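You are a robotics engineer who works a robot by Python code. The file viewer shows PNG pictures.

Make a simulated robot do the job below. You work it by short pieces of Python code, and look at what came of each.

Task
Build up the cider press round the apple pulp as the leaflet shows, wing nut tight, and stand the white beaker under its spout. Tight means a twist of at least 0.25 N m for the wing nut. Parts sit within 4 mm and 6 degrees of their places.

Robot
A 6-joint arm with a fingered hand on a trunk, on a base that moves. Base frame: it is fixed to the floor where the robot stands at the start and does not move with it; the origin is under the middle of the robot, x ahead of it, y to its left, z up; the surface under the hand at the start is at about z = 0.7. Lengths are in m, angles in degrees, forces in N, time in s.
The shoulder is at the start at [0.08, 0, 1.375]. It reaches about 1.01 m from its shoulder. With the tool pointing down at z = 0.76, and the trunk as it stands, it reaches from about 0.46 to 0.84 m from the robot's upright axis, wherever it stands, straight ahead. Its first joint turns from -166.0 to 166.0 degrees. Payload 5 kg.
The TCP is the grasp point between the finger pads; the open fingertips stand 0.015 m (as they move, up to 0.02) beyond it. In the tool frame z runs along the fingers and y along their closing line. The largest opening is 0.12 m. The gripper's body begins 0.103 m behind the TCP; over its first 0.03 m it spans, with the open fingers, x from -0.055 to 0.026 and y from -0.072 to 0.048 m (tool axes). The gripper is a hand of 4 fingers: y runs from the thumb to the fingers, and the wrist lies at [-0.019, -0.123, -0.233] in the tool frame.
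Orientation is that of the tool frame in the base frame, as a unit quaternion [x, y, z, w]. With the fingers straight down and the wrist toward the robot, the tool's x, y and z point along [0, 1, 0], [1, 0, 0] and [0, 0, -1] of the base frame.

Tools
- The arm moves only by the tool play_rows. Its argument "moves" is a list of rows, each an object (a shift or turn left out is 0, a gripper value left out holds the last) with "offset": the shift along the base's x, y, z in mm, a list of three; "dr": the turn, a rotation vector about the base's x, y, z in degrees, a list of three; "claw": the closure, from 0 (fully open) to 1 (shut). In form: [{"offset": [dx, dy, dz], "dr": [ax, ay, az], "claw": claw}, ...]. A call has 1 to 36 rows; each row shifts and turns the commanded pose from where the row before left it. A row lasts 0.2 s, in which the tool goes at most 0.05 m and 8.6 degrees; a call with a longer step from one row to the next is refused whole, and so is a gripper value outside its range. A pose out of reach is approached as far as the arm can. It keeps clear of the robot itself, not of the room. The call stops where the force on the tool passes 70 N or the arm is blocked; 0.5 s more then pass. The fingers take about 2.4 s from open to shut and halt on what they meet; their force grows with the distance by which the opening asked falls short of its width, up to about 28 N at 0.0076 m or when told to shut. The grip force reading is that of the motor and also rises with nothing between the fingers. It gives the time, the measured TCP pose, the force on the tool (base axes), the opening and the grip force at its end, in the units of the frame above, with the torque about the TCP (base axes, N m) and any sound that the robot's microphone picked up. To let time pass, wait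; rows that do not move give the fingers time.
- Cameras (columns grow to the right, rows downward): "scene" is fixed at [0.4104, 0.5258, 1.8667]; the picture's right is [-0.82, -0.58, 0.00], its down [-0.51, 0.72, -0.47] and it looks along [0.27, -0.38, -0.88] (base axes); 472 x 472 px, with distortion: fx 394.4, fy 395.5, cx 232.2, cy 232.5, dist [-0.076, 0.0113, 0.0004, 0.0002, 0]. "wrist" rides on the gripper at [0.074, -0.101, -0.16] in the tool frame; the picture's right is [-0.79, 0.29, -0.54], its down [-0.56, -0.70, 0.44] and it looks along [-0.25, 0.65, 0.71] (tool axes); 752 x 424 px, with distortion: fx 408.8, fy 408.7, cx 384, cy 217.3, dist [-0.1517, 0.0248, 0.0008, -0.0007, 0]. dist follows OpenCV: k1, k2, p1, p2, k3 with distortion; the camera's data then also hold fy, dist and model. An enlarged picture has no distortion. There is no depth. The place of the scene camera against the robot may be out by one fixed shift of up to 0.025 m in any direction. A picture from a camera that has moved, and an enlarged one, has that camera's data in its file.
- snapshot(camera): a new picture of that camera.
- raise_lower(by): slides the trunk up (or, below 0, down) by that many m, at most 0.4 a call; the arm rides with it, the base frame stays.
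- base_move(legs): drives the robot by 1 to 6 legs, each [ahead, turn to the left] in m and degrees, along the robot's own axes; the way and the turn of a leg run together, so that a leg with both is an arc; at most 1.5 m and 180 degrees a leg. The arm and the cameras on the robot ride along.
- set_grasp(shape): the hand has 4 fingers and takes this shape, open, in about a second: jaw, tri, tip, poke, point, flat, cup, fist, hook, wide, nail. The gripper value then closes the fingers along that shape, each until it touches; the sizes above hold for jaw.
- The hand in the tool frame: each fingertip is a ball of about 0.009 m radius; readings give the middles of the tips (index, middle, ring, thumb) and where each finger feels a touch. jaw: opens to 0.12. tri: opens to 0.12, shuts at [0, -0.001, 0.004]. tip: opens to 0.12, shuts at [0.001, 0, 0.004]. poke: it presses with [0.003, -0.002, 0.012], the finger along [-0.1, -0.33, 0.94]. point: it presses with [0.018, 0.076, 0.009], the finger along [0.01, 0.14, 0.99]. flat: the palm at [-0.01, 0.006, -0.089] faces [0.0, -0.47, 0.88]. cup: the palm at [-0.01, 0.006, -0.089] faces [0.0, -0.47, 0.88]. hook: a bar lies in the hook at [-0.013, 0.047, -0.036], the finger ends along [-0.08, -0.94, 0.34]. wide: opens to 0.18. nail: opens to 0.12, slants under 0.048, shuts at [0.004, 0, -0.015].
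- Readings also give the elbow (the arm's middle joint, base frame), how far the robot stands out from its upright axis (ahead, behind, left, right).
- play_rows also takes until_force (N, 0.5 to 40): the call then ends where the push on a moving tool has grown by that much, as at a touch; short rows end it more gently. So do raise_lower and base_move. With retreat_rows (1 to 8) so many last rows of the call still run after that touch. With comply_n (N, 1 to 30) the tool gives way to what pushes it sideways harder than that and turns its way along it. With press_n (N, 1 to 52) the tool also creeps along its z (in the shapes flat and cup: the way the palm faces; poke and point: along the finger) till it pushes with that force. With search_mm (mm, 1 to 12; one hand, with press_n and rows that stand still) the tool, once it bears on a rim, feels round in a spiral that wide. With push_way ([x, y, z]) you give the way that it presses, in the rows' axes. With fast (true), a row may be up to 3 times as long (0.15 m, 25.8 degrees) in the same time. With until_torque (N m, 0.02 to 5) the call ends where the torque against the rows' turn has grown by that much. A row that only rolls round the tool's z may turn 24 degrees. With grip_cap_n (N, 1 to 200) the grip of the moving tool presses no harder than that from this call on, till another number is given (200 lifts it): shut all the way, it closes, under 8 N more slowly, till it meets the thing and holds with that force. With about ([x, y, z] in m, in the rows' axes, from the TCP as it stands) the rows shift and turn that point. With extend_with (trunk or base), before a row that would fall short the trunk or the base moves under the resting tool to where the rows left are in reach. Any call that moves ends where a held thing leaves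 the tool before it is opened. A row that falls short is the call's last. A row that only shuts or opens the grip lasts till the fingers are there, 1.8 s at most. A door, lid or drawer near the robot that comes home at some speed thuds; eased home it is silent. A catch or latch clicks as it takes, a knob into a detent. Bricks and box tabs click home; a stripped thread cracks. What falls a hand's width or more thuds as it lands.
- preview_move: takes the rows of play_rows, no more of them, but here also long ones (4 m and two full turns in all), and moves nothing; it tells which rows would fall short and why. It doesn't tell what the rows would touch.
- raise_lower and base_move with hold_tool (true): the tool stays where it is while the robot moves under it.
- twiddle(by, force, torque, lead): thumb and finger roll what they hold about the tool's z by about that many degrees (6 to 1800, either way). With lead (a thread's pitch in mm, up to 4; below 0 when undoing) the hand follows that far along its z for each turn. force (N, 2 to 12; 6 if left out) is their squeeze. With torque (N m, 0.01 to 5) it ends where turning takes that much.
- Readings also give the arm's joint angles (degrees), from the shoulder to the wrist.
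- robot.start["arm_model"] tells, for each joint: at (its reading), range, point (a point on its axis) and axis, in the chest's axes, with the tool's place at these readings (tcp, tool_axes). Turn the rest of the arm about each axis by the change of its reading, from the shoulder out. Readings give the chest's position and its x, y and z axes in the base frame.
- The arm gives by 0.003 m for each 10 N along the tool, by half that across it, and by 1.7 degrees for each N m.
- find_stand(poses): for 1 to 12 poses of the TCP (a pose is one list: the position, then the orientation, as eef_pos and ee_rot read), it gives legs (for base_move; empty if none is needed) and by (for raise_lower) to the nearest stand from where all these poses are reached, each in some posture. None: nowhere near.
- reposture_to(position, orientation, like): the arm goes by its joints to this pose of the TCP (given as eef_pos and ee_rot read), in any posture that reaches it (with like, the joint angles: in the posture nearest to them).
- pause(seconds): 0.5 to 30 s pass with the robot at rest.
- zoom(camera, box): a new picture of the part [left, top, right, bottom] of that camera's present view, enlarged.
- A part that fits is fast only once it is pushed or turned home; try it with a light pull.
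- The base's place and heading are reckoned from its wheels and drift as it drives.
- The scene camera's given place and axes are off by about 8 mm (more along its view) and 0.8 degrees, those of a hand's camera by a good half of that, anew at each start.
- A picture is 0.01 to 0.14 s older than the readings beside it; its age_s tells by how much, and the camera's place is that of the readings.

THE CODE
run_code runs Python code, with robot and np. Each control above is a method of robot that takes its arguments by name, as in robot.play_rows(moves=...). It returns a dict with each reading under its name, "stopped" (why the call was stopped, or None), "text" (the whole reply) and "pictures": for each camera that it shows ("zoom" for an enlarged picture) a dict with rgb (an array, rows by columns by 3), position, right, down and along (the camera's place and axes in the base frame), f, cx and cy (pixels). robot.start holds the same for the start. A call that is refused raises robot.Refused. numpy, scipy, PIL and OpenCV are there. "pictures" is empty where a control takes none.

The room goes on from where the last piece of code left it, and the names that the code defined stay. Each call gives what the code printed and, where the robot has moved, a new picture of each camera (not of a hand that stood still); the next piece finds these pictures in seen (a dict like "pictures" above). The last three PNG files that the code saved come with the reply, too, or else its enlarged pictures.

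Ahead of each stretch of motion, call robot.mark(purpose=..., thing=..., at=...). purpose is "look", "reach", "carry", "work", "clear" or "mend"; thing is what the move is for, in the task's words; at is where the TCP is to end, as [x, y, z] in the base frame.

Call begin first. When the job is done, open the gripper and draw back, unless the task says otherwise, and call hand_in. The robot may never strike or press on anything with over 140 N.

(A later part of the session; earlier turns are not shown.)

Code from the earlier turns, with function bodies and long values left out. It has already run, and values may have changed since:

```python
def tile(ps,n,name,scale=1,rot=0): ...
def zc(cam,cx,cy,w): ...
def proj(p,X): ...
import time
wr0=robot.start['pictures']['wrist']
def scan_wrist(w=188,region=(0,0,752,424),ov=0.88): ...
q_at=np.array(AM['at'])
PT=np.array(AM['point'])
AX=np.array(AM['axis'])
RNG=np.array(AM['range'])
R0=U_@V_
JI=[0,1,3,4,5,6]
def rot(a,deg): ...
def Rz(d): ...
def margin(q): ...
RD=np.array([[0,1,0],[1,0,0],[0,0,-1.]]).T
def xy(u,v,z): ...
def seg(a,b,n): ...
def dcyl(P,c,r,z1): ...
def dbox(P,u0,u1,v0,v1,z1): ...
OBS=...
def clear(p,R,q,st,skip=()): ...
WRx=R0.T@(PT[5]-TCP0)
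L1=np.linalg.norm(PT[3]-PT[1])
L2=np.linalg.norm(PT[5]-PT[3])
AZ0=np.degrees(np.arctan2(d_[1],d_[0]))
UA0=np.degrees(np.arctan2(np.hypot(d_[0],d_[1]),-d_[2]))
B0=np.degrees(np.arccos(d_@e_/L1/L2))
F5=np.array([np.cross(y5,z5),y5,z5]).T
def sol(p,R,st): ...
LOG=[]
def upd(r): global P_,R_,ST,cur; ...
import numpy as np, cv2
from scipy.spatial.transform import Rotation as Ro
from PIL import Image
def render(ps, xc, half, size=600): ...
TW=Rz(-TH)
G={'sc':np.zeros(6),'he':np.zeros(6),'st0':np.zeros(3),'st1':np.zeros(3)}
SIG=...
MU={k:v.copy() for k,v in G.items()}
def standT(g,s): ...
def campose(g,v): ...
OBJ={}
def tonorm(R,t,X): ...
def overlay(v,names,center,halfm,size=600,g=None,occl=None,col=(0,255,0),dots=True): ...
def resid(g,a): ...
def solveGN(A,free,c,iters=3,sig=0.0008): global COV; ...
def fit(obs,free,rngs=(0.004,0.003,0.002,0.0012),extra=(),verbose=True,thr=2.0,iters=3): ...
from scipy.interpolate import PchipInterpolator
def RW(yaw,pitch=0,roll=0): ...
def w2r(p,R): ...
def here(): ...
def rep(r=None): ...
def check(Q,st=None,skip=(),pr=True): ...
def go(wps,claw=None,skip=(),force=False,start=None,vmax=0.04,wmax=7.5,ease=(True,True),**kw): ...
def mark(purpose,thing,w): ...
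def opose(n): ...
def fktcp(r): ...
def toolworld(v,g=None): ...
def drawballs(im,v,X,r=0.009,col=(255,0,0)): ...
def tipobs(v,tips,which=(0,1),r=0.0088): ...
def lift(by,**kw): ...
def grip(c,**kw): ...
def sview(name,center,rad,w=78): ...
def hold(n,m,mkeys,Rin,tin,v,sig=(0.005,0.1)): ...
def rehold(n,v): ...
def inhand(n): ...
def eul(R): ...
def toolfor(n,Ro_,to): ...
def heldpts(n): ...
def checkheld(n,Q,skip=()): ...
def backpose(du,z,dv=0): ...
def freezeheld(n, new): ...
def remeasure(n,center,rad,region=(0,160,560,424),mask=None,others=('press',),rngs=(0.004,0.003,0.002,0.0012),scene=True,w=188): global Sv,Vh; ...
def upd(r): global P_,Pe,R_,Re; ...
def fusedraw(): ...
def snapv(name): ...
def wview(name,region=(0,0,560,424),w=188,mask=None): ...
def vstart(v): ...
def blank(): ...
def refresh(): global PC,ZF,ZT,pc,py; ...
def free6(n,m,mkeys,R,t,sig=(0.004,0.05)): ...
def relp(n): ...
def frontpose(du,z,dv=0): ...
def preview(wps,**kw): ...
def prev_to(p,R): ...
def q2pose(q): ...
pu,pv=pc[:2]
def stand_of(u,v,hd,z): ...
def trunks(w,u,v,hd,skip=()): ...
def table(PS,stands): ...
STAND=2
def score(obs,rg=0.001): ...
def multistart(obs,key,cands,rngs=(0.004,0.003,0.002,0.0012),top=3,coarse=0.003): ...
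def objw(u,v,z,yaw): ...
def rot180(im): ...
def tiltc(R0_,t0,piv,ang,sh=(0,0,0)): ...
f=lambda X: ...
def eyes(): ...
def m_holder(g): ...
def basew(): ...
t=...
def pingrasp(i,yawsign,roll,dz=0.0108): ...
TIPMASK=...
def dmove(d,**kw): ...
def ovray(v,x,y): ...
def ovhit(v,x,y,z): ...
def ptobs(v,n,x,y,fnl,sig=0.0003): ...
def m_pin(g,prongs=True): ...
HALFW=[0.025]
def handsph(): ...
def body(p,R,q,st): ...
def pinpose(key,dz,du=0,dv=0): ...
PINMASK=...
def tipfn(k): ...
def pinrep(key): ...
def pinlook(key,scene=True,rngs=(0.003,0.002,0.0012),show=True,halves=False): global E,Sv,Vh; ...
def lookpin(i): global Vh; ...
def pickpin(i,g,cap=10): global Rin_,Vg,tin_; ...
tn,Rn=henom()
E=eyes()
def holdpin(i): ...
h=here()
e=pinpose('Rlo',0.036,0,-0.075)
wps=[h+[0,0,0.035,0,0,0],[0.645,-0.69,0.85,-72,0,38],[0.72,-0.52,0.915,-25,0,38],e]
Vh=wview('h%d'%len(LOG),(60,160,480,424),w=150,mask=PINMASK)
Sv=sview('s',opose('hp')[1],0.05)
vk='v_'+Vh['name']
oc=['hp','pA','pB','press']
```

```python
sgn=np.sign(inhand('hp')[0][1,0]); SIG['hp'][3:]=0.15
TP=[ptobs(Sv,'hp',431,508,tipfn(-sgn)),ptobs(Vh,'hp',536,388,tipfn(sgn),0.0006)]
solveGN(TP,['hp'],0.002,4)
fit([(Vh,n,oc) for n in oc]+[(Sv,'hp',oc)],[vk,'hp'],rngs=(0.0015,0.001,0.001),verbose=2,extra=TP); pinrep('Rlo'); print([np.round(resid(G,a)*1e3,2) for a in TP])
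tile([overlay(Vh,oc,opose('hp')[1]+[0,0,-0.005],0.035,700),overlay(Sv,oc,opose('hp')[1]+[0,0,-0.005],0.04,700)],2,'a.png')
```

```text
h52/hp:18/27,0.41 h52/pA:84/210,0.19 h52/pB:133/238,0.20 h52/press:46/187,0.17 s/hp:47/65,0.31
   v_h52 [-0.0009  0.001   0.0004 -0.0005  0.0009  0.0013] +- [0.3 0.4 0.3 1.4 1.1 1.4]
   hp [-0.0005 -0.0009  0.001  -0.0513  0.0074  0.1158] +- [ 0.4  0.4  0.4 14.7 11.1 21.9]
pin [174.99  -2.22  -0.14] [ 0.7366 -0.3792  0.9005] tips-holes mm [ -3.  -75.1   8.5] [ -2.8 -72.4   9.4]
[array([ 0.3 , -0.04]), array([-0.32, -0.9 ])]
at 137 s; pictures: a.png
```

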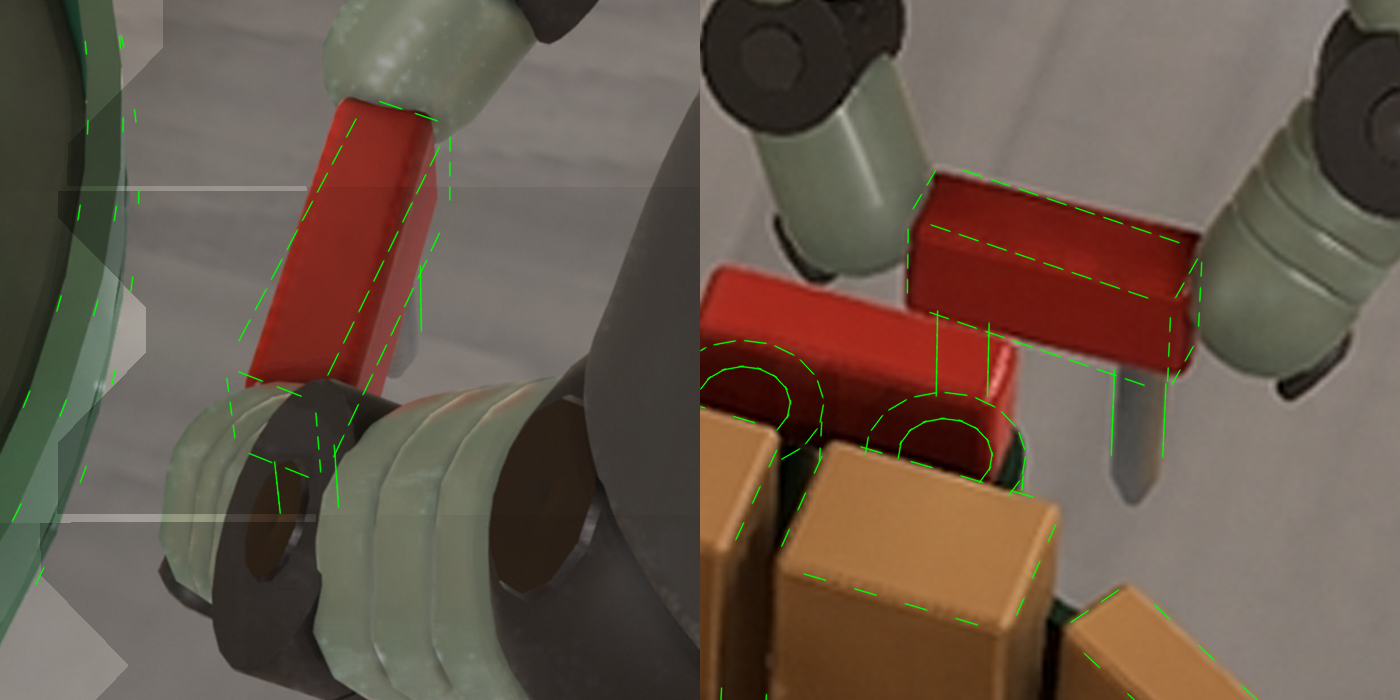

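```python
TP=[TP[0],ptobs(Vh,'hp',396,377,tipfn(sgn),0.0006)]
G['hp']=np.array([-0.0003,-0.0006,0.0007,0.0114,-0.0139,0.0009]); SIG['hp'][3:]=0.05
fit([(Vh,n,oc) for n in oc]+[(Sv,'hp',oc)],[vk,'hp'],rngs=(0.002,0.0015,0.001,0.001),verbose=2,extra=TP); pinrep('Rlo'); print([np.round(resid(G,a)*1e3,2) for a in TP])
tile([overlay(Vh,oc,opose('hp')[1]+[0,0,-0.005],0.035,700),overlay(Sv,oc,opose('hp')[1]+[0,0,-0.005],0.04,700)],2,'a.png')
```

```text
h52/hp:26/27,0.39 h52/pA:84/210,0.20 h52/pB:133/238,0.19 h52/press:46/187,0.19 s/hp:48/65,0.41
   v_h52 [-0.0009  0.001   0.0004 -0.0004  0.0009  0.0011] +- [0.3 0.4 0.3 1.4 1.1 1.4]
   hp [-0.0008 -0.001   0.0012 -0.0237  0.0128  0.0566] +- [ 0.3  0.4  0.4 13.  10.3 17.6]
pin [178.64  -1.39  -0.55] [ 0.7365 -0.3793  0.9001] tips-holes mm [ -2.6 -74.4   8.2] [ -2.5 -73.1   8.8]
[array([ 0.23, -0.25]), array([-0.69, -1.09])]
at 137 s; pictures: a.png
```

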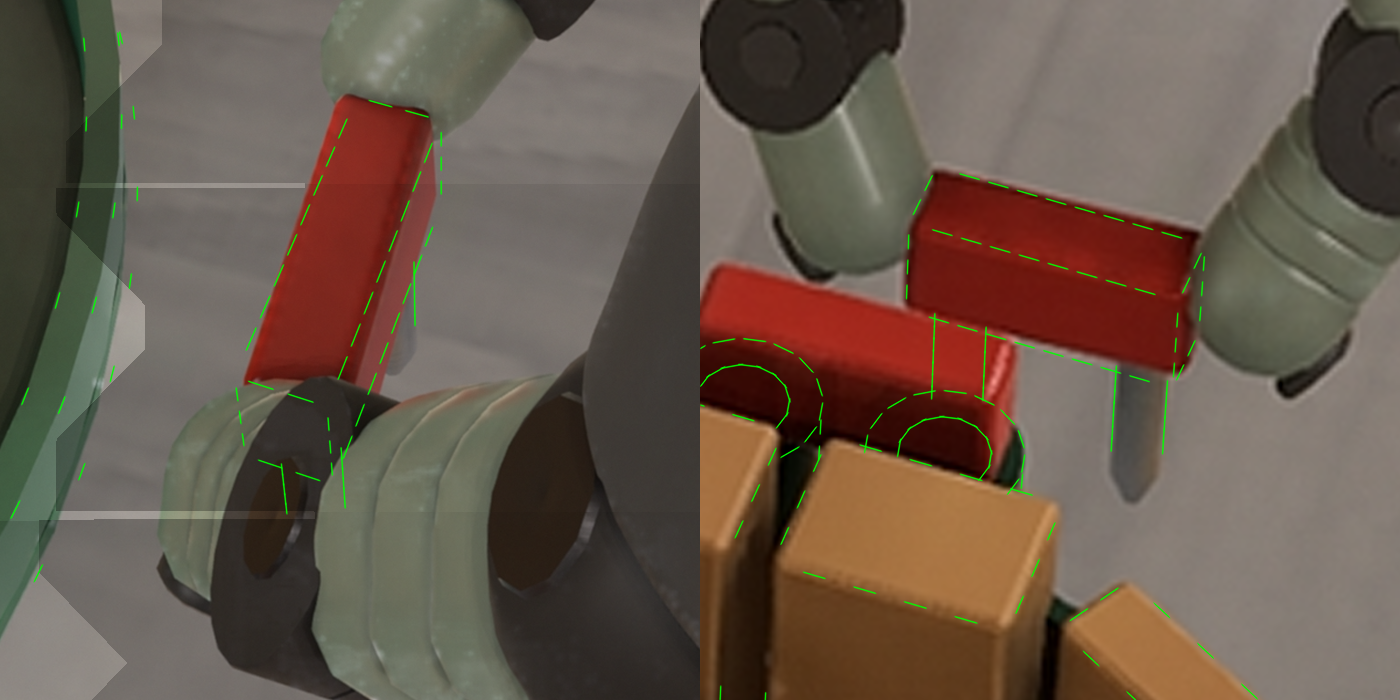

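```python
G['hp']=np.array([-0.0003,-0.0006,0.0007,0.0114,-0.0139,0.0009]); G['pnd'][5]=0.0285; MU['pnd']=G['pnd'].copy(); SIG['pnd']=np.array([1e-4,1e-4,1e-4,1e-4,1e-4,0.003])
fit([(Vh,n,oc) for n in oc]+[(Sv,'hp',oc)],[vk,'hp','pnd'],rngs=(0.0015,0.001,0.001),verbose=2,extra=TP); pinrep('Rlo'); print([np.round(resid(G,a)*1e3,2) for a in TP])
e=pinpose('Rlo',0.0345); print(e)
OBS['upR']=lambda P:np.maximum(dbox(P,pu-0.02,pu+0.02,pv-0.117,pv-0.09,0.982),0.938-P[:,2])
OBS['upL']=lambda P:np.maximum(dbox(P,pu-0.02,pu+0.02,pv+0.09,pv+0.117,0.982),0.938-P[:,2])
check([e,pinpose('Rlo',0)]); blank()
```

```text
h52/hp:28/28,0.24 h52/pA:84/210,0.20 h52/pB:133/238,0.20 h52/press:46/187,0.16 s/hp:49/63,0.23
   v_h52 [-0.0009  0.001   0.0005 -0.0005  0.0011  0.0011] +- [0.3 0.4 0.3 1.4 1.1 1.4]
   hp [-0.0003 -0.0007  0.0007  0.0058 -0.0159 -0.0063] +- [ 0.3  0.4  0.4 12.4 11.3 17.6]
   pnd [0.0161 0.0044 0.0147 0.011  0.0029 0.0298] +- [0.1 0.1 0.1 0.1 0.1 0.8]
pin [-177.49   -0.5     1.05] [ 0.7367 -0.3797  0.9008] tips-holes mm [ -2.  -75.    5.5] [ -1.9 -75.1   5.8]
[array([0.09, 0.02]), array([ 0.04, -0.17])]
[ 0.7409 -0.3088  0.915   1.9378  0.2221 38.8872]
rows 2 joint margin 17.3 min elbow 77 max dq 7 clear (0.004, 'upR', 0)  [] qend [-18.   2.   0.  77.  48. -48. -15.]
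at 137 s; pictures: z.png
```

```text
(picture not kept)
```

```python
go([pinpose('Rlo',0.037,0,-0.02),pinpose('Rlo',0.035)],start=vstart(Vh),vmax=0.02,wmax=3)
Vh=wview('h%d'%len(LOG),(130,130,480,424),w=150,mask=PINMASK); rehold('hp',Vh); vk='v_'+Vh['name']; SIG[vk]=np.r_[[0.001]*3,[0.002]*3]
MU['hp']=G['hp'].copy(); SIG['hp']=np.r_[[0.0005]*3,[0.015]*3]
fit([(Vh,n,oc) for n in oc],[vk,'hp'],rngs=(0.002,0.0012),verbose=2); pinrep('Rlo')
tile([overlay(Vh,oc,opose('hp')[1]+[0,0,-0.005],0.05,700)],1,'a.png')
```

```text
rows 6 joint margin 17.3 min elbow 83 max dq 3 clear (0.004, 'upR', 5)  [] qend [-18.   1.   0.  84.  44. -52.  -9.]
t 138.2 stop None W [ 0.7425 -0.3099  0.9145] [ 2.2  0.6 39.1] F [ 0.1  0.6 -1.3] T [ 0.02  0.   -0.03] w 0.0289 gf 5.1 trunk 1.559 q [-17.2, 1.1, 0.0, 83.4, 45.3, -52.2, -10.5]
   > touch: [[0.0017, 0.0136, 0.0048], -, -, [0.0005, -0.0196, 0.0041]]
   > joints allow a turn about the tool's z of: [160.0, -80.0]
   err [ 1.5 -1.1 -1. ] [0.29 0.41 0.24]
h53/hp:23/23,0.27 h53/pA:33/144,0.26 h53/pB:90/189,0.18 h53/press:20/154,0.29
   v_h53 [-0.0011  0.0016  0.0002 -0.0002  0.0006  0.0008] +- [0.3 0.3 0.4 1.6 1.5 1.6]
   hp [-0.0004 -0.0008  0.0007  0.0072 -0.0124 -0.004 ] +- [ 0.3  0.4  0.4 14.1 12.5 13.5]
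pin [-177.5     0.23   -0.43] [ 0.7387 -0.3047  0.8994] tips-holes mm [0.3 0.9 4.3] [0.4 0.8 4.3]
at 138 s; pictures: scene, wrist, a.png
```

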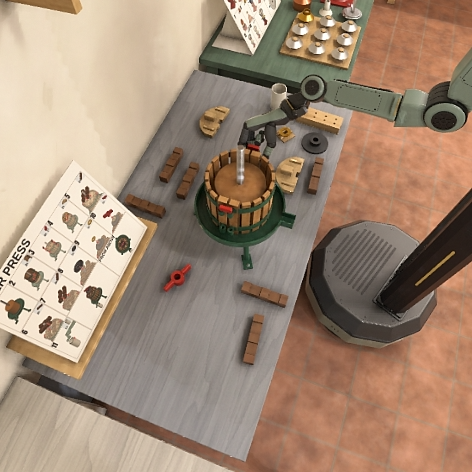

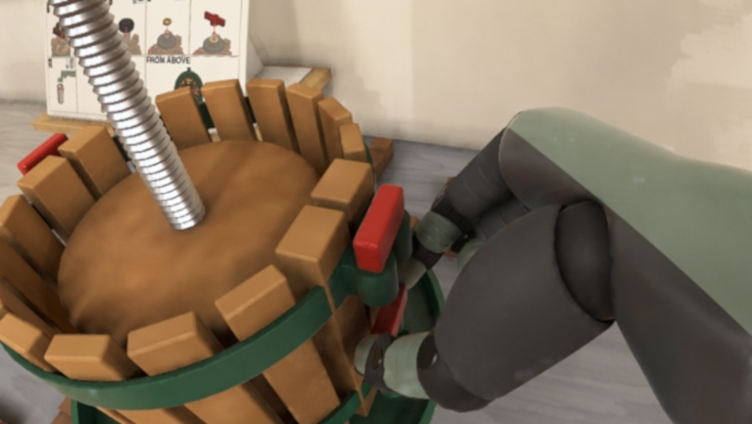

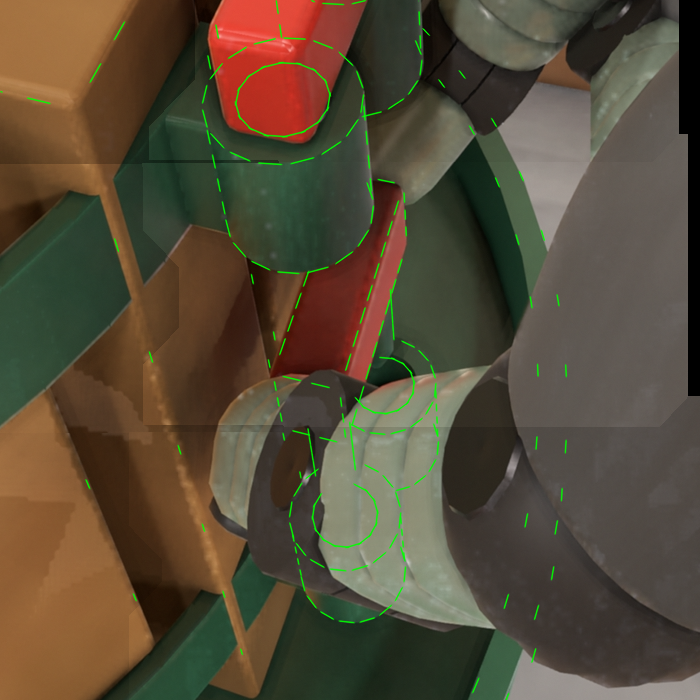

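```python
mark('work','third pin',pinpose('Rlo',0))
go([pinpose('Rlo',0.027),pinpose('Rlo',-0.0025)],start=vstart(Vh),vmax=0.006,wmax=2,ease=(False,False),until_force=5)
print(cur['fingertips'])
Vh=wview('h%d'%len(LOG),(200,160,480,424),w=150,mask=PINMASK); rehold('hp',Vh); vk='v_'+Vh['name']; SIG[vk]=np.r_[[0.001]*3,[0.002]*3]; SIG['hp']=np.r_[[0.0015]*3,[0.04]*3]
fit([(Vh,n,oc) for n in oc],[vk,'hp'],rngs=(0.002,0.0012),verbose=2); pinrep('Rlo')
tile([overlay(Vh,oc,opose('hp')[1]+[0,0,0.005],0.05,700)],1,'a.png')
```

```text
rows 7 joint margin 17.4 min elbow 76 max dq 1 clear (0.004, 'upR', 0)  [] qend [-18.   2.   0.  76.  48. -48. -16.]
t 140.1 stop None W [ 0.7426 -0.311   0.8798] [ 1.7  0.3 38.6] F [0.3 0.2 3.1] T [0.03 0.01 0.02] w 0.0293 gf 5.8 trunk 1.559 q [-17.4, 2.2, 0.0, 76.4, 47.7, -47.7, -15.0]
   > touch: [[0.0012, 0.0153, 0.0041], -, -, [0.0016, -0.0193, 0.0041]]
   > joints allow a turn about the tool's z of: [150.0, -60.0]
   err [ 1.6 -2.2  1.7] [-0.31 -0.03 -0.09]
[[0.0018, 0.021, 0.0044], [-0.0106, -0.0033, -0.0679], [-0.0331, -0.0053, -0.077], [0.0012, -0.0272, 0.0043]]
h54/hp:23/23,0.40 h54/pA:20/169,0.36 h54/pB:63/187,0.25 h54/press:5/144,0.31
   v_h54 [-0.0009  0.0013  0.0004  0.0001  0.0006  0.0009] +- [0.4 0.4 0.5 1.7 1.7 1.9]
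   hp [ 0.0002 -0.0009  0.0007 -0.0004 -0.0183  0.0105] +- [ 0.6  1.   1.2 35.7 27.  27.3]
pin [-178.97   -0.23    0.42] [ 0.7389 -0.3058  0.8652] tips-holes mm [  0.2  -0.9 -30.1] [  0.3  -0.5 -29.9]
at 140 s; pictures: scene, wrist, a.png
```

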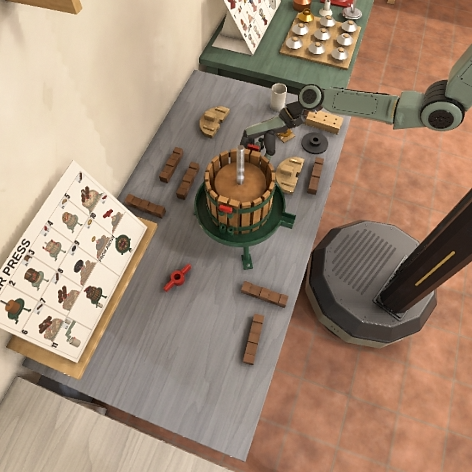

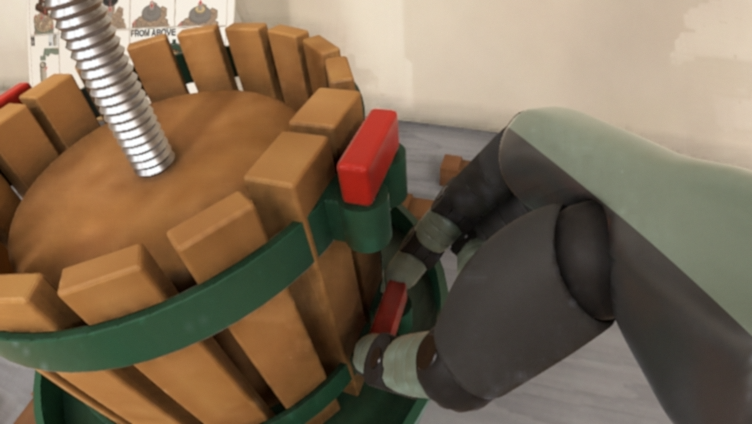

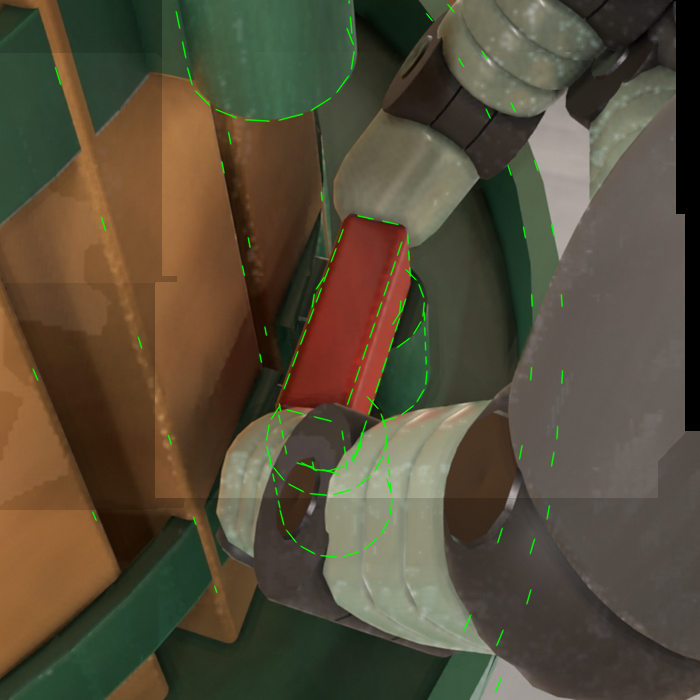

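```python
h=here(); mark('clear','third pin',h[:3]+[0,-0.08,0.03])
grip(0.56)
OBS['holder']=lambda P:dbox(P,0.52,0.692,-0.765,-0.70,0.7345)
for r in (-50,-55,-60,-65,-70):
    g=pingrasp(3,1,r,0.0115); off=g[:3]-opose('pin3')[1]; o_=Rz(-87.3)@off
    L=[np.r_[(E['LloA']+E['LloB'])/2+o_+[0,0,dz],2,0,r] for dz in (0.035,0)]
    for tr in (1.2,1.24,1.28):
        st=ST[:3]+(tr,); out=[]
        for w in [g]+L:
            p,R=w2r(w[:3],RW(*w[3:])); q=sol(p,R,st); out.append(None if q is None else (np.round(clear(p,R,q,st)[0],3).item(),clear(p,R,q,st)[1],round(margin(q)),round(q[3])))
        print(r,tr,out)
```

```text
t 141.7 stop None W [ 0.7414 -0.3105  0.8788] [ 1.7  0.4 38.5] F [-0.1 -0.2 -0.3] T [-0.01  0.01  0.01] w 0.0525 gf 0.3 trunk 1.559 q [-17.5, 2.2, 0.0, 76.3, 47.7, -47.6, -15.1]
   > mean force: [0.1, -0.13, 0.82]
   > joints allow a turn about the tool's z of: [150.0, -60.0]
-50 1.2 [(0.012, 'holder', 5, 99), (-0.009, 'upL', 4, 71), (-0.009, 'upL', 6, 69)]
-50 1.24 [(0.012, 'holder', 8, 94), (-0.009, 'upL', 6, 68), (-0.009, 'upL', 8, 65)]
-50 1.28 [(0.012, 'holder', 11, 88), (-0.009, 'upL', 9, 65), (-0.009, 'upL', 11, 60)]
-55 1.2 [(0.011, 'holder', 8, 98), (-0.004, 'upL', 4, 66), (-0.004, 'upL', 6, 64)]
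-55 1.24 [(0.011, 'holder', 10, 93), (-0.004, 'upL', 6, 63), (-0.004, 'upL', 8, 59)]
-55 1.28 [(0.011, 'holder', 13, 87), (-0.004, 'upL', 9, 59), (-0.004, 'upL', 11, 54)]
-60 1.2 [(0.009, 'holder', 10, 98), (0.001, 'upL', 5, 62), (0.001, 'upL', 6, 58)]
-60 1.24 [(0.009, 'holder', 12, 92), (0.001, 'upL', 7, 58), (0.001, 'upL', 8, 53)]
-60 1.28 [(0.009, 'holder', 13, 86), (0.001, 'upL', 9, 53), (0.001, 'upL', 11, 47)]
-65 1.2 [(0.008, 'holder', 11, 96), (0.005, 'upL', 5, 57), (0.005, 'upL', 7, 53)]
-65 1.24 [(0.008, 'holder', 13, 90), (0.005, 'upL', 7, 52), (0.005, 'upL', 9, 47)]
-65 1.28 [(0.008, 'holder', 8, 84), (0.005, 'upL', 9, 46), (0.005, 'upL', 11, 38)]
-70 1.2 [(0.006, 'holder', 13, 94), (0.008, 'upL', 6, 51), (0.01, 'upL', 7, 46)]
-70 1.24 [(0.006, 'holder', 9, 88), (0.008, 'upL', 7, 46), (0.01, 'upL', 9, 39)]
-70 1.28 [(0.006, 'holder', 2, 81), (0.008, 'upL', 9, 37), (0.01, 'upL', 12, 25)]
at 142 s; pictures: scene, wrist
```

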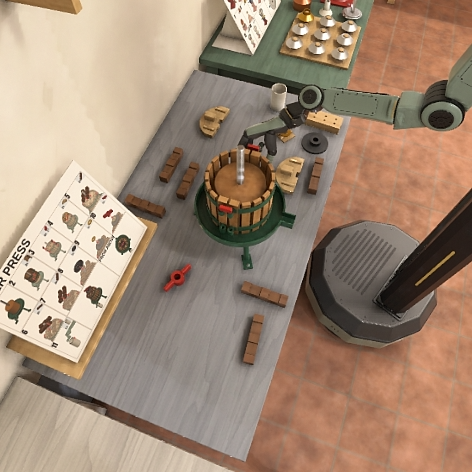

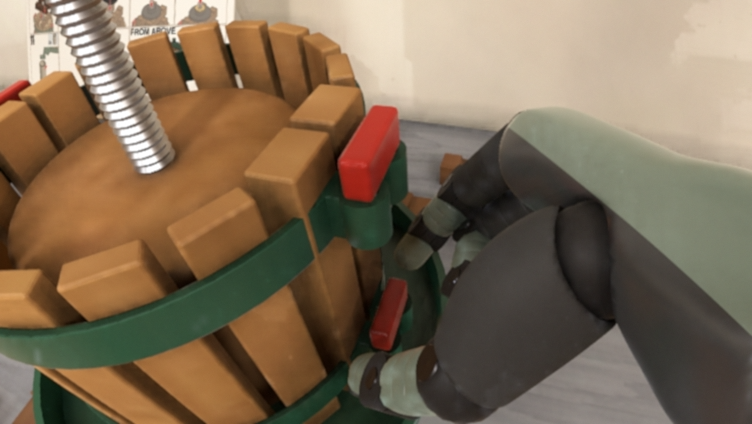

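```python
def Rv(axis,deg): return Ro.from_rotvec(np.radians(np.asarray(deg,float))[:,None]*(np.array(axis,float)/np.linalg.norm(axis))).as_matrix()
def batch(Q,st):
    Q=np.asarray(Q,float); R=Rv([0,0,1],Q[:,3])@RD@Rv([1,0,0],-Q[:,4])@Rv([0,1,0],Q[:,5]); Rs,ts=standT(G,STAND); M=TW.T@Rs.T
    p=(Q[:,:3]-ts)@M.T; R=M@R; Rb=Rz(st[2]); o=np.array([st[0],st[1],st[3]]); pcx=(p-o)@Rb; Rc=Rb.T@R
    w=pcx+Rc@WRx; d=w-PT[1]; rr=np.hypot(d[:,0],d[:,1]); L=np.linalg.norm(d,axis=1); over=np.maximum(L-(L1+L2-0.008),0); L=np.clip(L,0.15,L1+L2-1e-4)
    b=np.degrees(np.arccos(np.clip((L*L-L1*L1-L2*L2)/(2*L1*L2),-1,1))); el=np.degrees(np.arctan2(rr,-d[:,2])); al=np.degrees(np.arccos(np.clip((L*L+L1*L1-L2*L2)/(2*L*L1),-1,1)))
    q=np.zeros((len(Q),7)); az=np.arctan2(d[:,1],d[:,0]); q[:,0]=q_at[0]-(np.degrees(az)-AZ0); q[:,1]=q_at[1]+(el-al-UA0); q[:,3]=q_at[3]+b-B0
    R3=Rv(AX[0],q[:,0]-q_at[0])@Rv(AX[1],q[:,1]-q_at[1])@Rv(AX[3],q[:,3]-q_at[3])
    Mw=F5.T@R3.transpose(0,2,1)@Rc@R0.T@rot(AX[5],q_at[5])@F5
    q[:,4]=q_at[4]+np.degrees(np.arctan2(Mw[:,1,2],Mw[:,0,2]))+180; q[:,5]=-np.degrees(np.arccos(np.clip(Mw[:,2,2],-1,1))); q[:,6]=q_at[6]+np.degrees(np.arctan2(Mw[:,2,1],-Mw[:,2,0]))+180
    q[:,[4,6]]=(q[:,[4,6]]+180)%360-180
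    ua=np.radians(el-al); elb=PT[1]+L1*np.stack([np.sin(ua)*np.cos(az),np.sin(ua)*np.sin(az),-np.cos(ua)],1)
    elb=elb@Rb.T+o; sh=Rb@PT[1]+o; wr=p+R@WRx
    s1=np.linspace(0.4,1,4)[None,:,None]; s2=np.linspace(0,1,8)[None,:,None]
    T=np.vstack([np.c_[seg(WRx,np.array([-0.017,-0.035,-0.135]),5),[0.05,0.045,0.042,0.04,0.036]],np.c_[seg(np.array([0.074,-0.101,-0.16]),np.array([0,-0.08,-0.2]),3),[0.022,0.015,0.015]],handsph(),[[0,HALFW[0],0.004,0.009],[0,-HALFW[0],0.004,0.009]],EXTRA[0]])
    X=np.concatenate([sh+(elb-sh)[:,None]*s1,elb[:,None]+(wr-elb)[:,None]*s2,p[:,None]+np.einsum('nij,kj->nki',R,T[:,:3])],1)
    rad=np.r_[[0.07]*4,[0.06]*8,T[:,3]]
    return q,over,X,rad,p,R
EXTRA=[np.zeros((0,4))]
def bclear(X,rad,skip=()):
    Xf=X.reshape(-1,3); D=np.array([(f(Xf).reshape(X.shape[:2])-rad).min(1) for n,f in OBS.items() if n not in skip]); return D.min(0),[[n for n in OBS if n not in skip][i] for i in D.argmin(0)]
def dense(W,n=36):
    W=np.array(W,float); d=np.maximum(np.linalg.norm(np.diff(W[:,:3],axis=0),axis=1)/0.04,np.linalg.norm(np.diff(W[:,3:],axis=0),axis=1)/7.5); s=np.r_[0,np.cumsum(np.maximum(d,1e-3))]
    return PchipInterpolator(s,W)(np.linspace(0,s[-1],n))
def pcost(W,st,want=0.03,skip=(),tiltw=0):
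    Q=dense(W); q,over,X,rad,p,R=batch(Q,st); c,_=bclear(X,rad,skip)
    m=np.minimum(q[:,JI]-RNG[JI,0],RNG[JI,1]-q[:,JI]).min(1); ms=np.minimum(m,-q[:,5]-12)
    dp=np.linalg.norm(np.diff(Q[:,:3],axis=0),axis=1); dr=np.linalg.norm(np.diff(Q[:,3:],axis=0),axis=1); dq=np.abs(np.diff(q,axis=0))
    sl=np.r_[0,np.cumsum(dp)]; wantv=np.minimum(want,np.minimum(c[0]+0.35*sl,c[-1]+0.35*(sl[-1]-sl)))
    mw=np.minimum(4,np.minimum(ms[0]+0.7*np.arange(len(Q)),ms[-1]+0.7*np.arange(len(Q))[::-1]))
    return np.hypot(dp/0.04,dr/7.5).sum()+0.02*np.sqrt((dq**2).sum(1)).sum()+0.002*(dq**2).sum()+600*np.maximum(wantv-c,0).sum()+1.5*np.maximum(mw-ms,0).sum()+1500*over.sum()
def plan(head,tail,nvia=2,st=None,init=None,want=0.03,skip=(),iters=22,pop=36,sd=(0.07,0.07,0.05,15,8,12),seed=0,fixrot=()):
    st=st or ST; head=[np.array(a,float) for a in head]; tail=[np.array(a,float) for a in tail]; rs=np.random.RandomState(seed)
    mu=np.array(init,float) if init is not None else np.array([head[-1]+(tail[0]-head[-1])*(k+1)/(nvia+1) for k in range(nvia)]); S=np.tile(np.array(sd,float),(len(mu),1))
    for k in fixrot: S[:,k]=0
    f=lambda V:pcost(head+list(V)+tail,st,want,skip); best=(f(mu),mu)
    for it in range(iters):
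        C=np.concatenate([mu+S*rs.randn(pop,*mu.shape),best[1][None]]); c=np.array([f(V) for V in C]); o=np.argsort(c)[:7]
        best=(c[o[0]],C[o[0]]); S=0.7*S+0.3*np.sqrt(((C[o]-mu)**2).mean(0)); mu=C[o].mean(0)
    W=head+list(best[1])+tail; Q=dense(W); q,over,X,rad,p,R=batch(Q,st); c,nm=bclear(X,rad,skip); m=np.minimum(q[:,JI]-RNG[JI,0],RNG[JI,1]-q[:,JI]).min(1)
    print('cost %.1f'%best[0],'over %.3f'%over.max(),'margin %.1f'%m.min(),'q6max %.0f'%q[:,5].max(),'clear mm',np.round(c[::2]*1e3).astype(int),nm[c.argmin()]); print(np.round(best[1],3))
    return W[1:]
OBS['low']=lambda P:np.minimum(dbox(P,0.52,0.74,-0.68,-0.38,0.735),dbox(P,0.5,0.66,-0.02,0.22,0.731))
OBS['beaker']=lambda P:dcyl(P,xy(0.775,-0.73,0),0.032,0.805)
OBS['green']=lambda P:dbox(P,0.48,1.2,-1.9,-0.93,0.80)
OBS['spout']=lambda P:dbox(P,pu-0.173,pu-0.13,pv-0.018,pv+0.018,0.841)
g3=pingrasp(3,1,-68,0.0115); pre3=g3+[-0.012,0,0.035,0,0,0]; TR2=1.24; dT=ST[3]-TR2
h=here(); t0=time.time()
P1=plan([h,h+[0,-0.04,0.015,0,0,0]],[pre3+[0,0,dT,0,0,0]],2); print(time.time()-t0)
o_=Rz(-87.3)@(g3[:3]-opose('pin3')[1]); Lp=np.r_[(E['LloA']+E['LloB'])/2+o_+[0,0,0.036],2,0,-68]
EXTRA[0]=np.array([[0.034,0.011,0.018,0.004],[0.034,-0.011,0.018,0.004]])
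P2=plan([g3+[0,0,0.02,0,0,0],g3+[0,0,0.045,0,0,0]],[Lp+[-0.005,0.04,0.005,0,0,0],Lp],3,st=ST[:3]+(TR2,),init=[[0.72,-0.66,0.95,45,0,-55],[0.62,-0.35,1.05,10,0,-50],[0.60,-0.06,0.98,0,0,-60]],iters=35)
```

```text
cost 28.4 over 0.000 margin 11.1 q6max -48 clear mm [ 11  38  60  84 107 124 141 160 180 201 203 208 216 227 241 257 274 291] basket
[[  0.731  -0.437   0.914  19.821   5.692  20.761]
 [  0.703  -0.614   1.01   60.08    6.589 -23.313]]
4.10928750038147
cost 48.8 over 0.000 margin 5.6 q6max -82 clear mm [ -9  44  53  68 115 124  99  70  69  57  49  38  41  37  36  45  36  12] holder
[[  0.812  -0.494   0.996  49.622  -4.771 -60.624]
 [  0.643  -0.248   1.081  21.308   9.438 -65.742]
 [  0.681  -0.027   0.992  13.471   2.284 -67.139]]
at 142 s; pictures: none, as the robot has not moved
```

```python
EXTRA[0]=np.zeros((0,4))
mark('reach','fourth pin',g3)
r=preview(P1); assert 'short' not in r['text']
go(P1)
lift(-dT+0.0)
Vh=wview('h%d'%len(LOG),(100,100,480,424),mask=TIPMASK); vk='v_'+Vh['name']; SIG[vk]=np.r_[[0.001]*3,[0.002]*3]; rem=['hol','pin3']
SIG['hol']=np.array([0.003,0.003,0.02]); MU['hol']=G['hol'].copy()
Sv=sview('s',[0.62,-0.73,0.79],0.1)
fit([(v,n,rem) for n in rem for v in (Vh,Sv)],[vk,'hol','pin3'],rngs=(0.003,0.002,0.0012),verbose=2)
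p,R=toolworld(Vh); tips=np.array(cur['fingertips'])@R.T+p; S=handsph(); 
im=overlay(Sv,rem,[0.62,-0.73,0.79],0.1,800)
for s_ in S: drawballs(im,Sv,[R@s_[:3]+p],s_[3],(0,255,255))
tile([drawballs(overlay(Vh,rem,[0.66,-0.73,0.76],0.07,800),Vh,tips),drawballs(im,Sv,tips)],2,'a.png')
```

```text
every row is in reach
fingertips at the last pose, as now bent (base frame): [[0.817, -0.509, 1.1], [0.774, -0.559, 1.134], [0.773, -0.563, 1.158], [0.83, -0.58, 1.101]]
rows 21 joint margin 11.1 min elbow 77 max dq 9 clear (0.027, 'upR', 0)  [] qend [  43.    9.    0.   95.   75. -104. -156.]
t 146.4 stop None W [ 0.6511 -0.7357  1.1023] [ 87.1  -0.1 -68.1] F [ 0.9  0.1 -0.2] T [-0.   -0.01  0.  ] w 0.053 gf 0.1 trunk 1.559 q [43.3, 8.6, 0.0, 95.4, 75.0, -103.5, -155.8]
   > joints allow a turn about the tool's z of: [130.0, -20.0]
   err [ 0.8 -0.9  0.2] [-0.22 -0.11 -0.08]
t 150.8 stop None W [ 0.6506 -0.7349  0.783 ] [ 87.1  -0.1 -67.9] F [ 0.2 -0.6 -0.5] T [-0.01 -0.01  0.01] w 0.053 gf 0.0 trunk 1.242 q [43.3, 8.5, 0.0, 95.5, 75.0, -103.6, -155.7]
h57/hol:44/68,0.22 s/hol:66/72,0.10 h57/pin3:39/39,0.12 s/pin3:25/39,0.17
   v_h57 [-0.0003  0.0003  0.0001  0.0002  0.0006  0.0004] +- [0.8 0.5 0.4 1.9 1.7 1.8]
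   hol [ 0.6061 -0.7301 -0.0438] +- [0.2 0.2 3.2]
   pin3 [-0.0001 -0.0004  0.0096] +- [ 0.3  0.4 14.6]
at 151 s; pictures: scene, wrist, a.png
```

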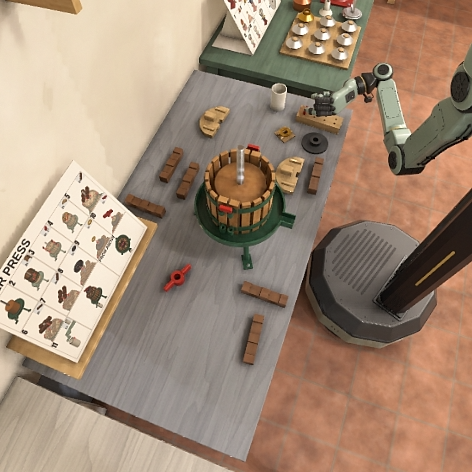

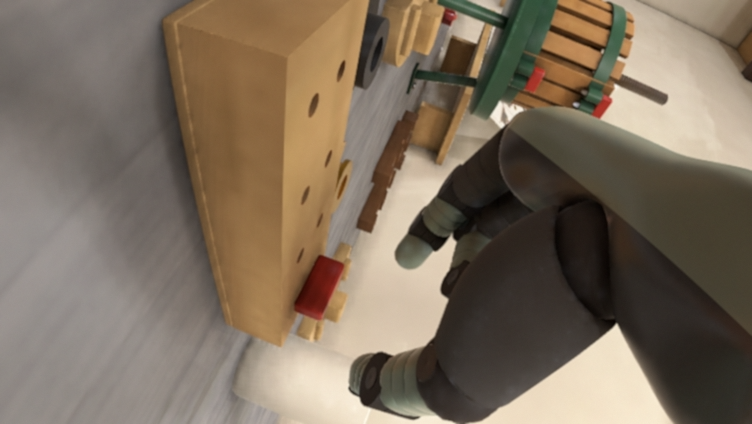

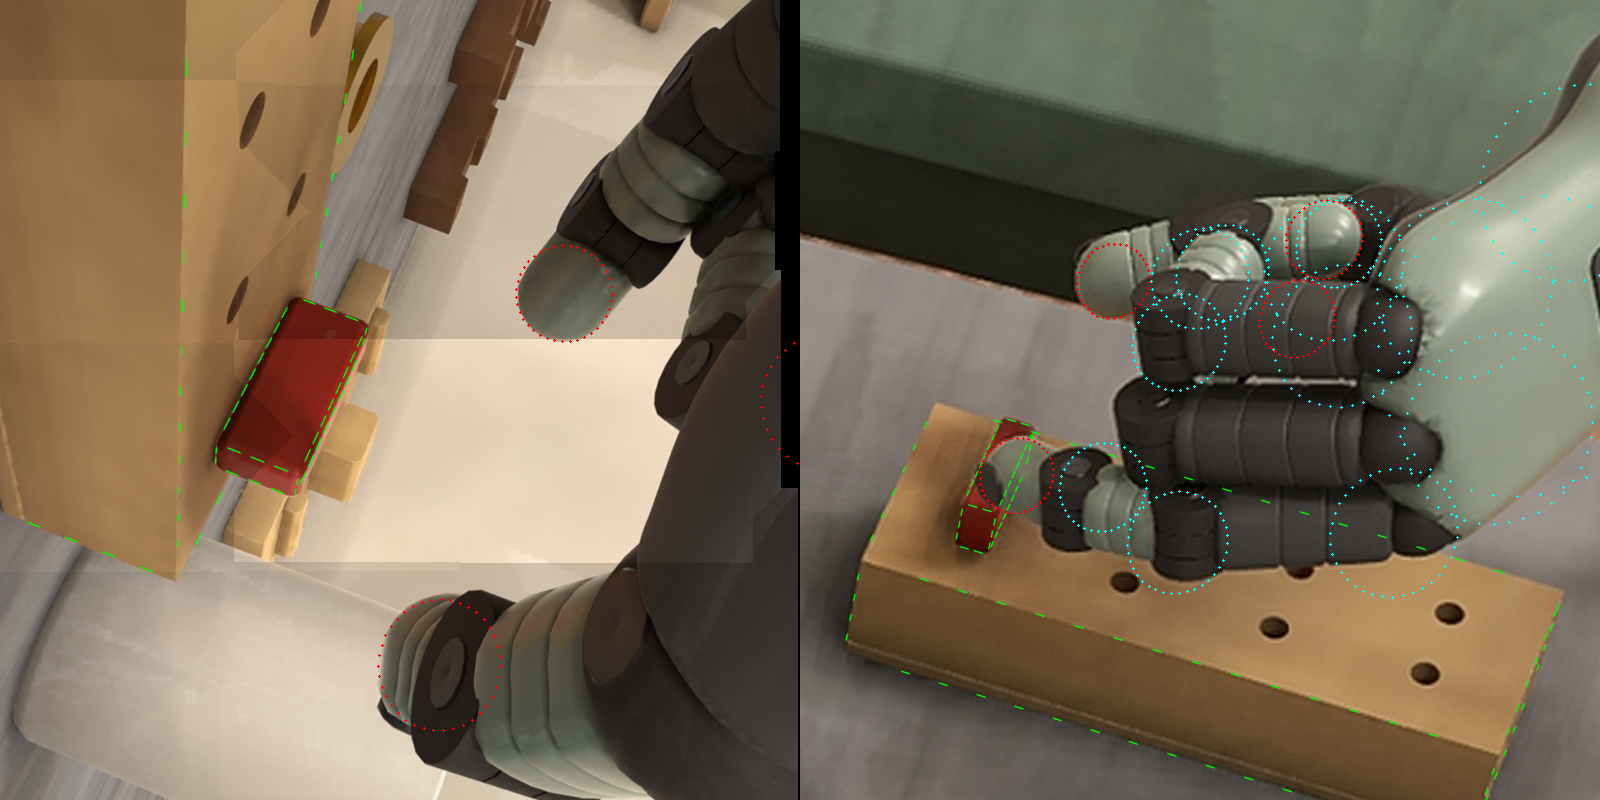

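```python
Vside=Vh; Vside['ps']=Vside['ps']+scan_wrist(188,(340,0,690,130))
g3=pingrasp(3,1,-68,0.0120)
go([g3+[-0.003,0,0.008,0,0,0],g3],start=vstart(Vh),vmax=0.015,force=True,until_force=6)
grip(1.0,grip_cap_n=10); print(cur['fingertips']); holdpin(3); tile([zc('wrist',390,310,150)],1,'a.png')
```

```text
rows 5 joint margin 10.6 min elbow 89 max dq 2 clear (0.007, 'holder', 4)  [] qend [  42.    9.    0.   89.   74. -101. -161.]
t 152.8 stop None W [ 0.6634 -0.7329  0.7482] [ 87.7  -0.1 -67.9] F [-0.3  0.2  0.2] T [ 0.01 -0.02  0.02] w 0.053 gf 0.1 trunk 1.242 q [41.7, 9.0, 0.0, 89.0, 73.6, -101.0, -161.3]
   > joints allow a turn about the tool's z of: [140.0, -20.0]
   err [ 0.8  0.1 -0.1] [ 0.19 -0.1   0.09]
t 154.8 stop None W [ 0.6632 -0.733   0.7484] [ 87.7  -0.1 -67.9] F [ 0.6 -0.2  0.7] T [0.07 0.   0.02] w 0.0275 gf 10.0 trunk 1.242 q [41.7, 9.0, 0.0, 89.0, 73.6, -101.0, -161.3]
   > mean force: [0.02, -0.17, 0.31]
   > touch: [[-0.0003, 0.0169, 0.005], -, -, [-0.0002, -0.017, 0.0046]]
   > joints allow a turn about the tool's z of: [140.0, -20.0]
[[0.0008, 0.0231, 0.0051], [-0.012, -0.0037, -0.0625], [-0.0333, -0.0091, -0.0728], [0.0, -0.0253, 0.0032]]
in hand [ 0.0117 -0.0004  0.0083]
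at 155 s; pictures: scene, wrist, a.png
```

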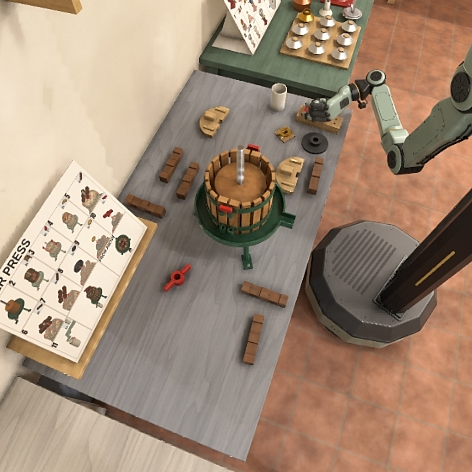

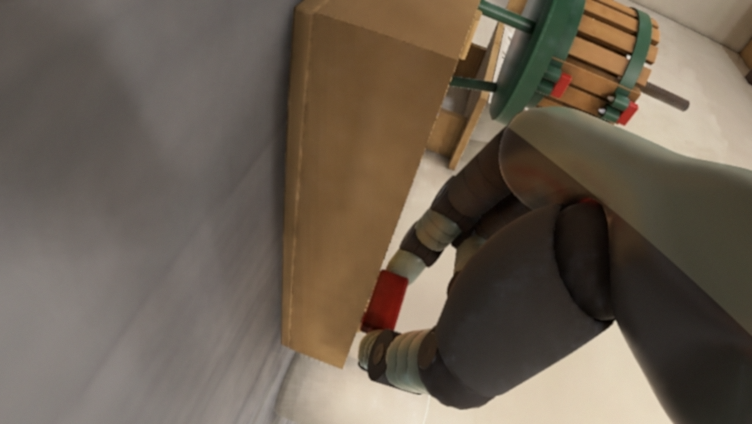

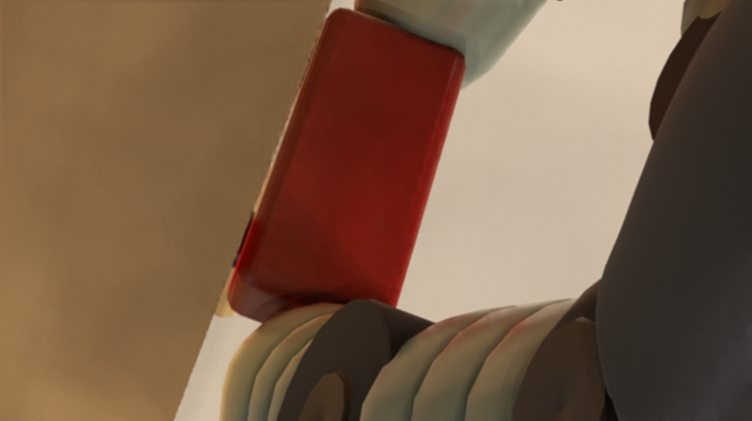

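```python
h=here(); lk=h+[-0.125,0,0.05,0,0,0]
mark('look','room under the table for the base',lk)
EXTRA[0]=np.array([[0.036,0.011,0.018,0.004],[0.036,-0.011,0.018,0.004]])
wps=[h+[0,0,0.034,0,0,0],h+[-0.02,0,0.048,0,0,0],lk]
r=preview(wps,vmax=0.03); assert 'short' not in r['text']
go(wps,vmax=0.03)
Vu=wview('u',(0,0,380,424)); rehold('hp',Vu)
R,t=campose(G,Vu); im=render(Vu['ps'],np.array([-0.52,0.0]),0.62,900)
xc=np.array([-0.52,0.0]); half=0.62
for z,col in ((0.0,(255,255,0)),(0.3,(0,255,255))):
    for (u0,v0) in ((0.34,-0.49),(0.33,-0.05)):
        an=np.linspace(0,2*np.pi,120); X=np.stack([u0+0.305*np.cos(an),v0+0.305*np.sin(an),np.full(120,z)],1); xn,d=tonorm(R,t,X)
        for p,dd in zip((xn-xc+half)/(2*half)*900,d):
            if dd>0 and np.abs(p).max()<5000: cv2.circle(im,tuple(p.astype(int)),2,col,-1)
Image.fromarray(np.rot90(im,1)).save('a.png')
```

```text
would fall short: row 7, 8 (row 7: joint 5 at its end (1 is at the shoulder); short by 0.012 m and 0.0 degrees; the last pose is in reach with the trunk moved by 0.1 m; with extend_with the robot looks for a place from which the rows are in reach)
fingertips at the last pose, as now bent (base frame): [[0.71, -0.548, 0.796], [0.658, -0.587, 0.833], [0.658, -0.591, 0.856], [0.718, -0.596, 0.797]]
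Traceback (most recent call last):
  File "code84", line 6, in <module>
    r=preview(wps,vmax=0.03); assert 'short' not in r['text']
                                     ^^^^^^^^^^^^^^^^^^^^^^^^
AssertionError
at 155 s; pictures: scene, wrist
```

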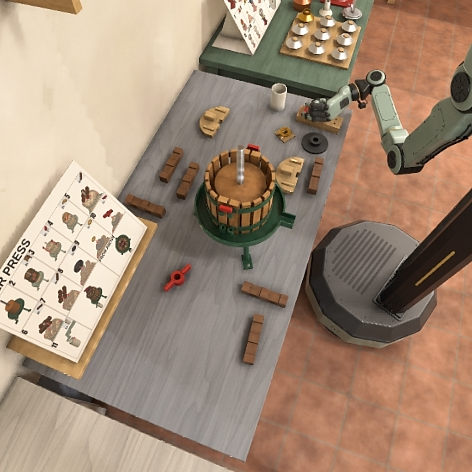

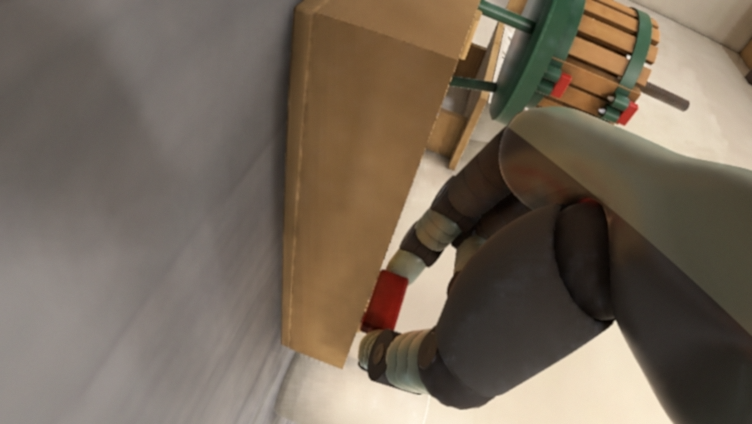

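```python
T_=np.array([[u,v,z] for u in (0.52,0.58,0.65) for v in np.arange(-0.8,0.26,0.08) for z in (0.05,0.18,0.31)])
def cover(w):
    R=RW(*w[3:]); c=dict(wr0); c['position']=w[:3]+R@tn; c['right'],c['down'],c['along']=(R@Rn).T; x=proj(c,T_); o=c['position']
    s=(0.482-o[0])/(T_[:,0]-o[0]); ok=(o[2]+s*(T_[:,2]-o[2])<0.66)&(s>0)
    return (ok&(x[:,0]>0)&(x[:,0]<380)&(x[:,1]>0)&(x[:,1]<424)).mean()
res=[]; rs=np.random.RandomState(1)
C=np.array([0.56,-0.72,0.83,70,0,-60])+rs.uniform(-1,1,(6000,6))*[0.08,0.1,0.05,25,20,20]
q,over,X,rad,_,_=batch(C,ST); c,_=bclear(X,rad); m=np.minimum(q[:,JI]-RNG[JI,0],RNG[JI,1]-q[:,JI]).min(1)
for w,cc,mm in zip(C,c,m):
    if cc>0.012 and mm>2: res.append((cover(w)-0.8*np.linalg.norm(w[:3]-h[:3]),cover(w),w))
res.sort(key=lambda a:-a[0])
for a in res[:6]: print(round(a[1],2),np.round(a[2],3))
```

```text
0.46 [  0.514  -0.664   0.81   64.128 -12.544 -40.632]
0.42 [  0.537  -0.687   0.798  69.553  -7.59  -41.12 ]
0.4 [  0.541  -0.687   0.801  69.484  -8.231 -41.357]
0.41 [  0.524  -0.67    0.831  59.04  -11.331 -40.575]
0.41 [  0.5    -0.691   0.798  64.704 -12.784 -44.252]
0.38 [  0.534  -0.727   0.791  70.667 -12.38  -43.813]
at 155 s; pictures: none, as the robot has not moved
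```

```python
lk=np.array([0.525,-0.68,0.805,65,-10,-42]); mark('look','room under the table for the base',lk)
wps=[h+[0,0,0.034,0,0,0],h+[-0.025,0.008,0.052,-4,-1,4],lk]
r=preview(wps,vmax=0.03); assert 'short' not in r['text']
go(wps,vmax=0.03)
Vu=wview('u',(0,0,380,424)); rehold('hp',Vu)
R,t=campose(G,Vu); xc=np.array([-0.52,0.0]); half=0.62; im=render(Vu['ps'],xc,half,900)
for z,col in ((0.0,(255,255,0)),(0.3,(0,255,255))):
    for (u0,v0) in ((0.34,-0.49),(0.33,-0.05)):
        an=np.linspace(0,2*np.pi,120); X=np.stack([u0+0.305*np.cos(an),v0+0.305*np.sin(an),np.full(120,z)],1); xn,d=tonorm(R,t,X)
        for p,dd in zip((xn-xc+half)/(2*half)*900,d):
            if dd>0 and np.abs(p).max()<5000: cv2.circle(im,tuple(p.astype(int)),2,col,-1)
Image.fromarray(np.rot90(im,1)).save('a.png')
```

```text
every row is in reach
fingertips at the last pose, as now bent (base frame): [[0.691, -0.503, 0.797], [0.652, -0.512, 0.86], [0.661, -0.514, 0.881], [0.681, -0.549, 0.807]]
rows 9 joint margin 5.0 min elbow 90 max dq 8 clear (0.017, 'holder', 0)  [] qend [  44.   -8.    0.  136.   50. -110. -122.]
t 157.1 stop None W [ 0.5248 -0.6802  0.8065] [ 64.8 -10.  -42.3] F [0.6 0.5 0.7] T [ 0.01  0.07 -0.01] w 0.0275 gf 9.8 trunk 1.242 q [44.4, -8.3, 0.0, 136.1, 50.0, -110.0, -122.1]
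   > touch: [[0.0006, 0.0159, 0.0054], -, -, [-0.0001, -0.0177, 0.004]]
   > joints allow a turn about the tool's z of: [40.0, -10.0]
   err [-0.2 -0.2  1.5] [-0.2   0.   -0.32]
at 157 s; pictures: scene, wrist, a.png
```

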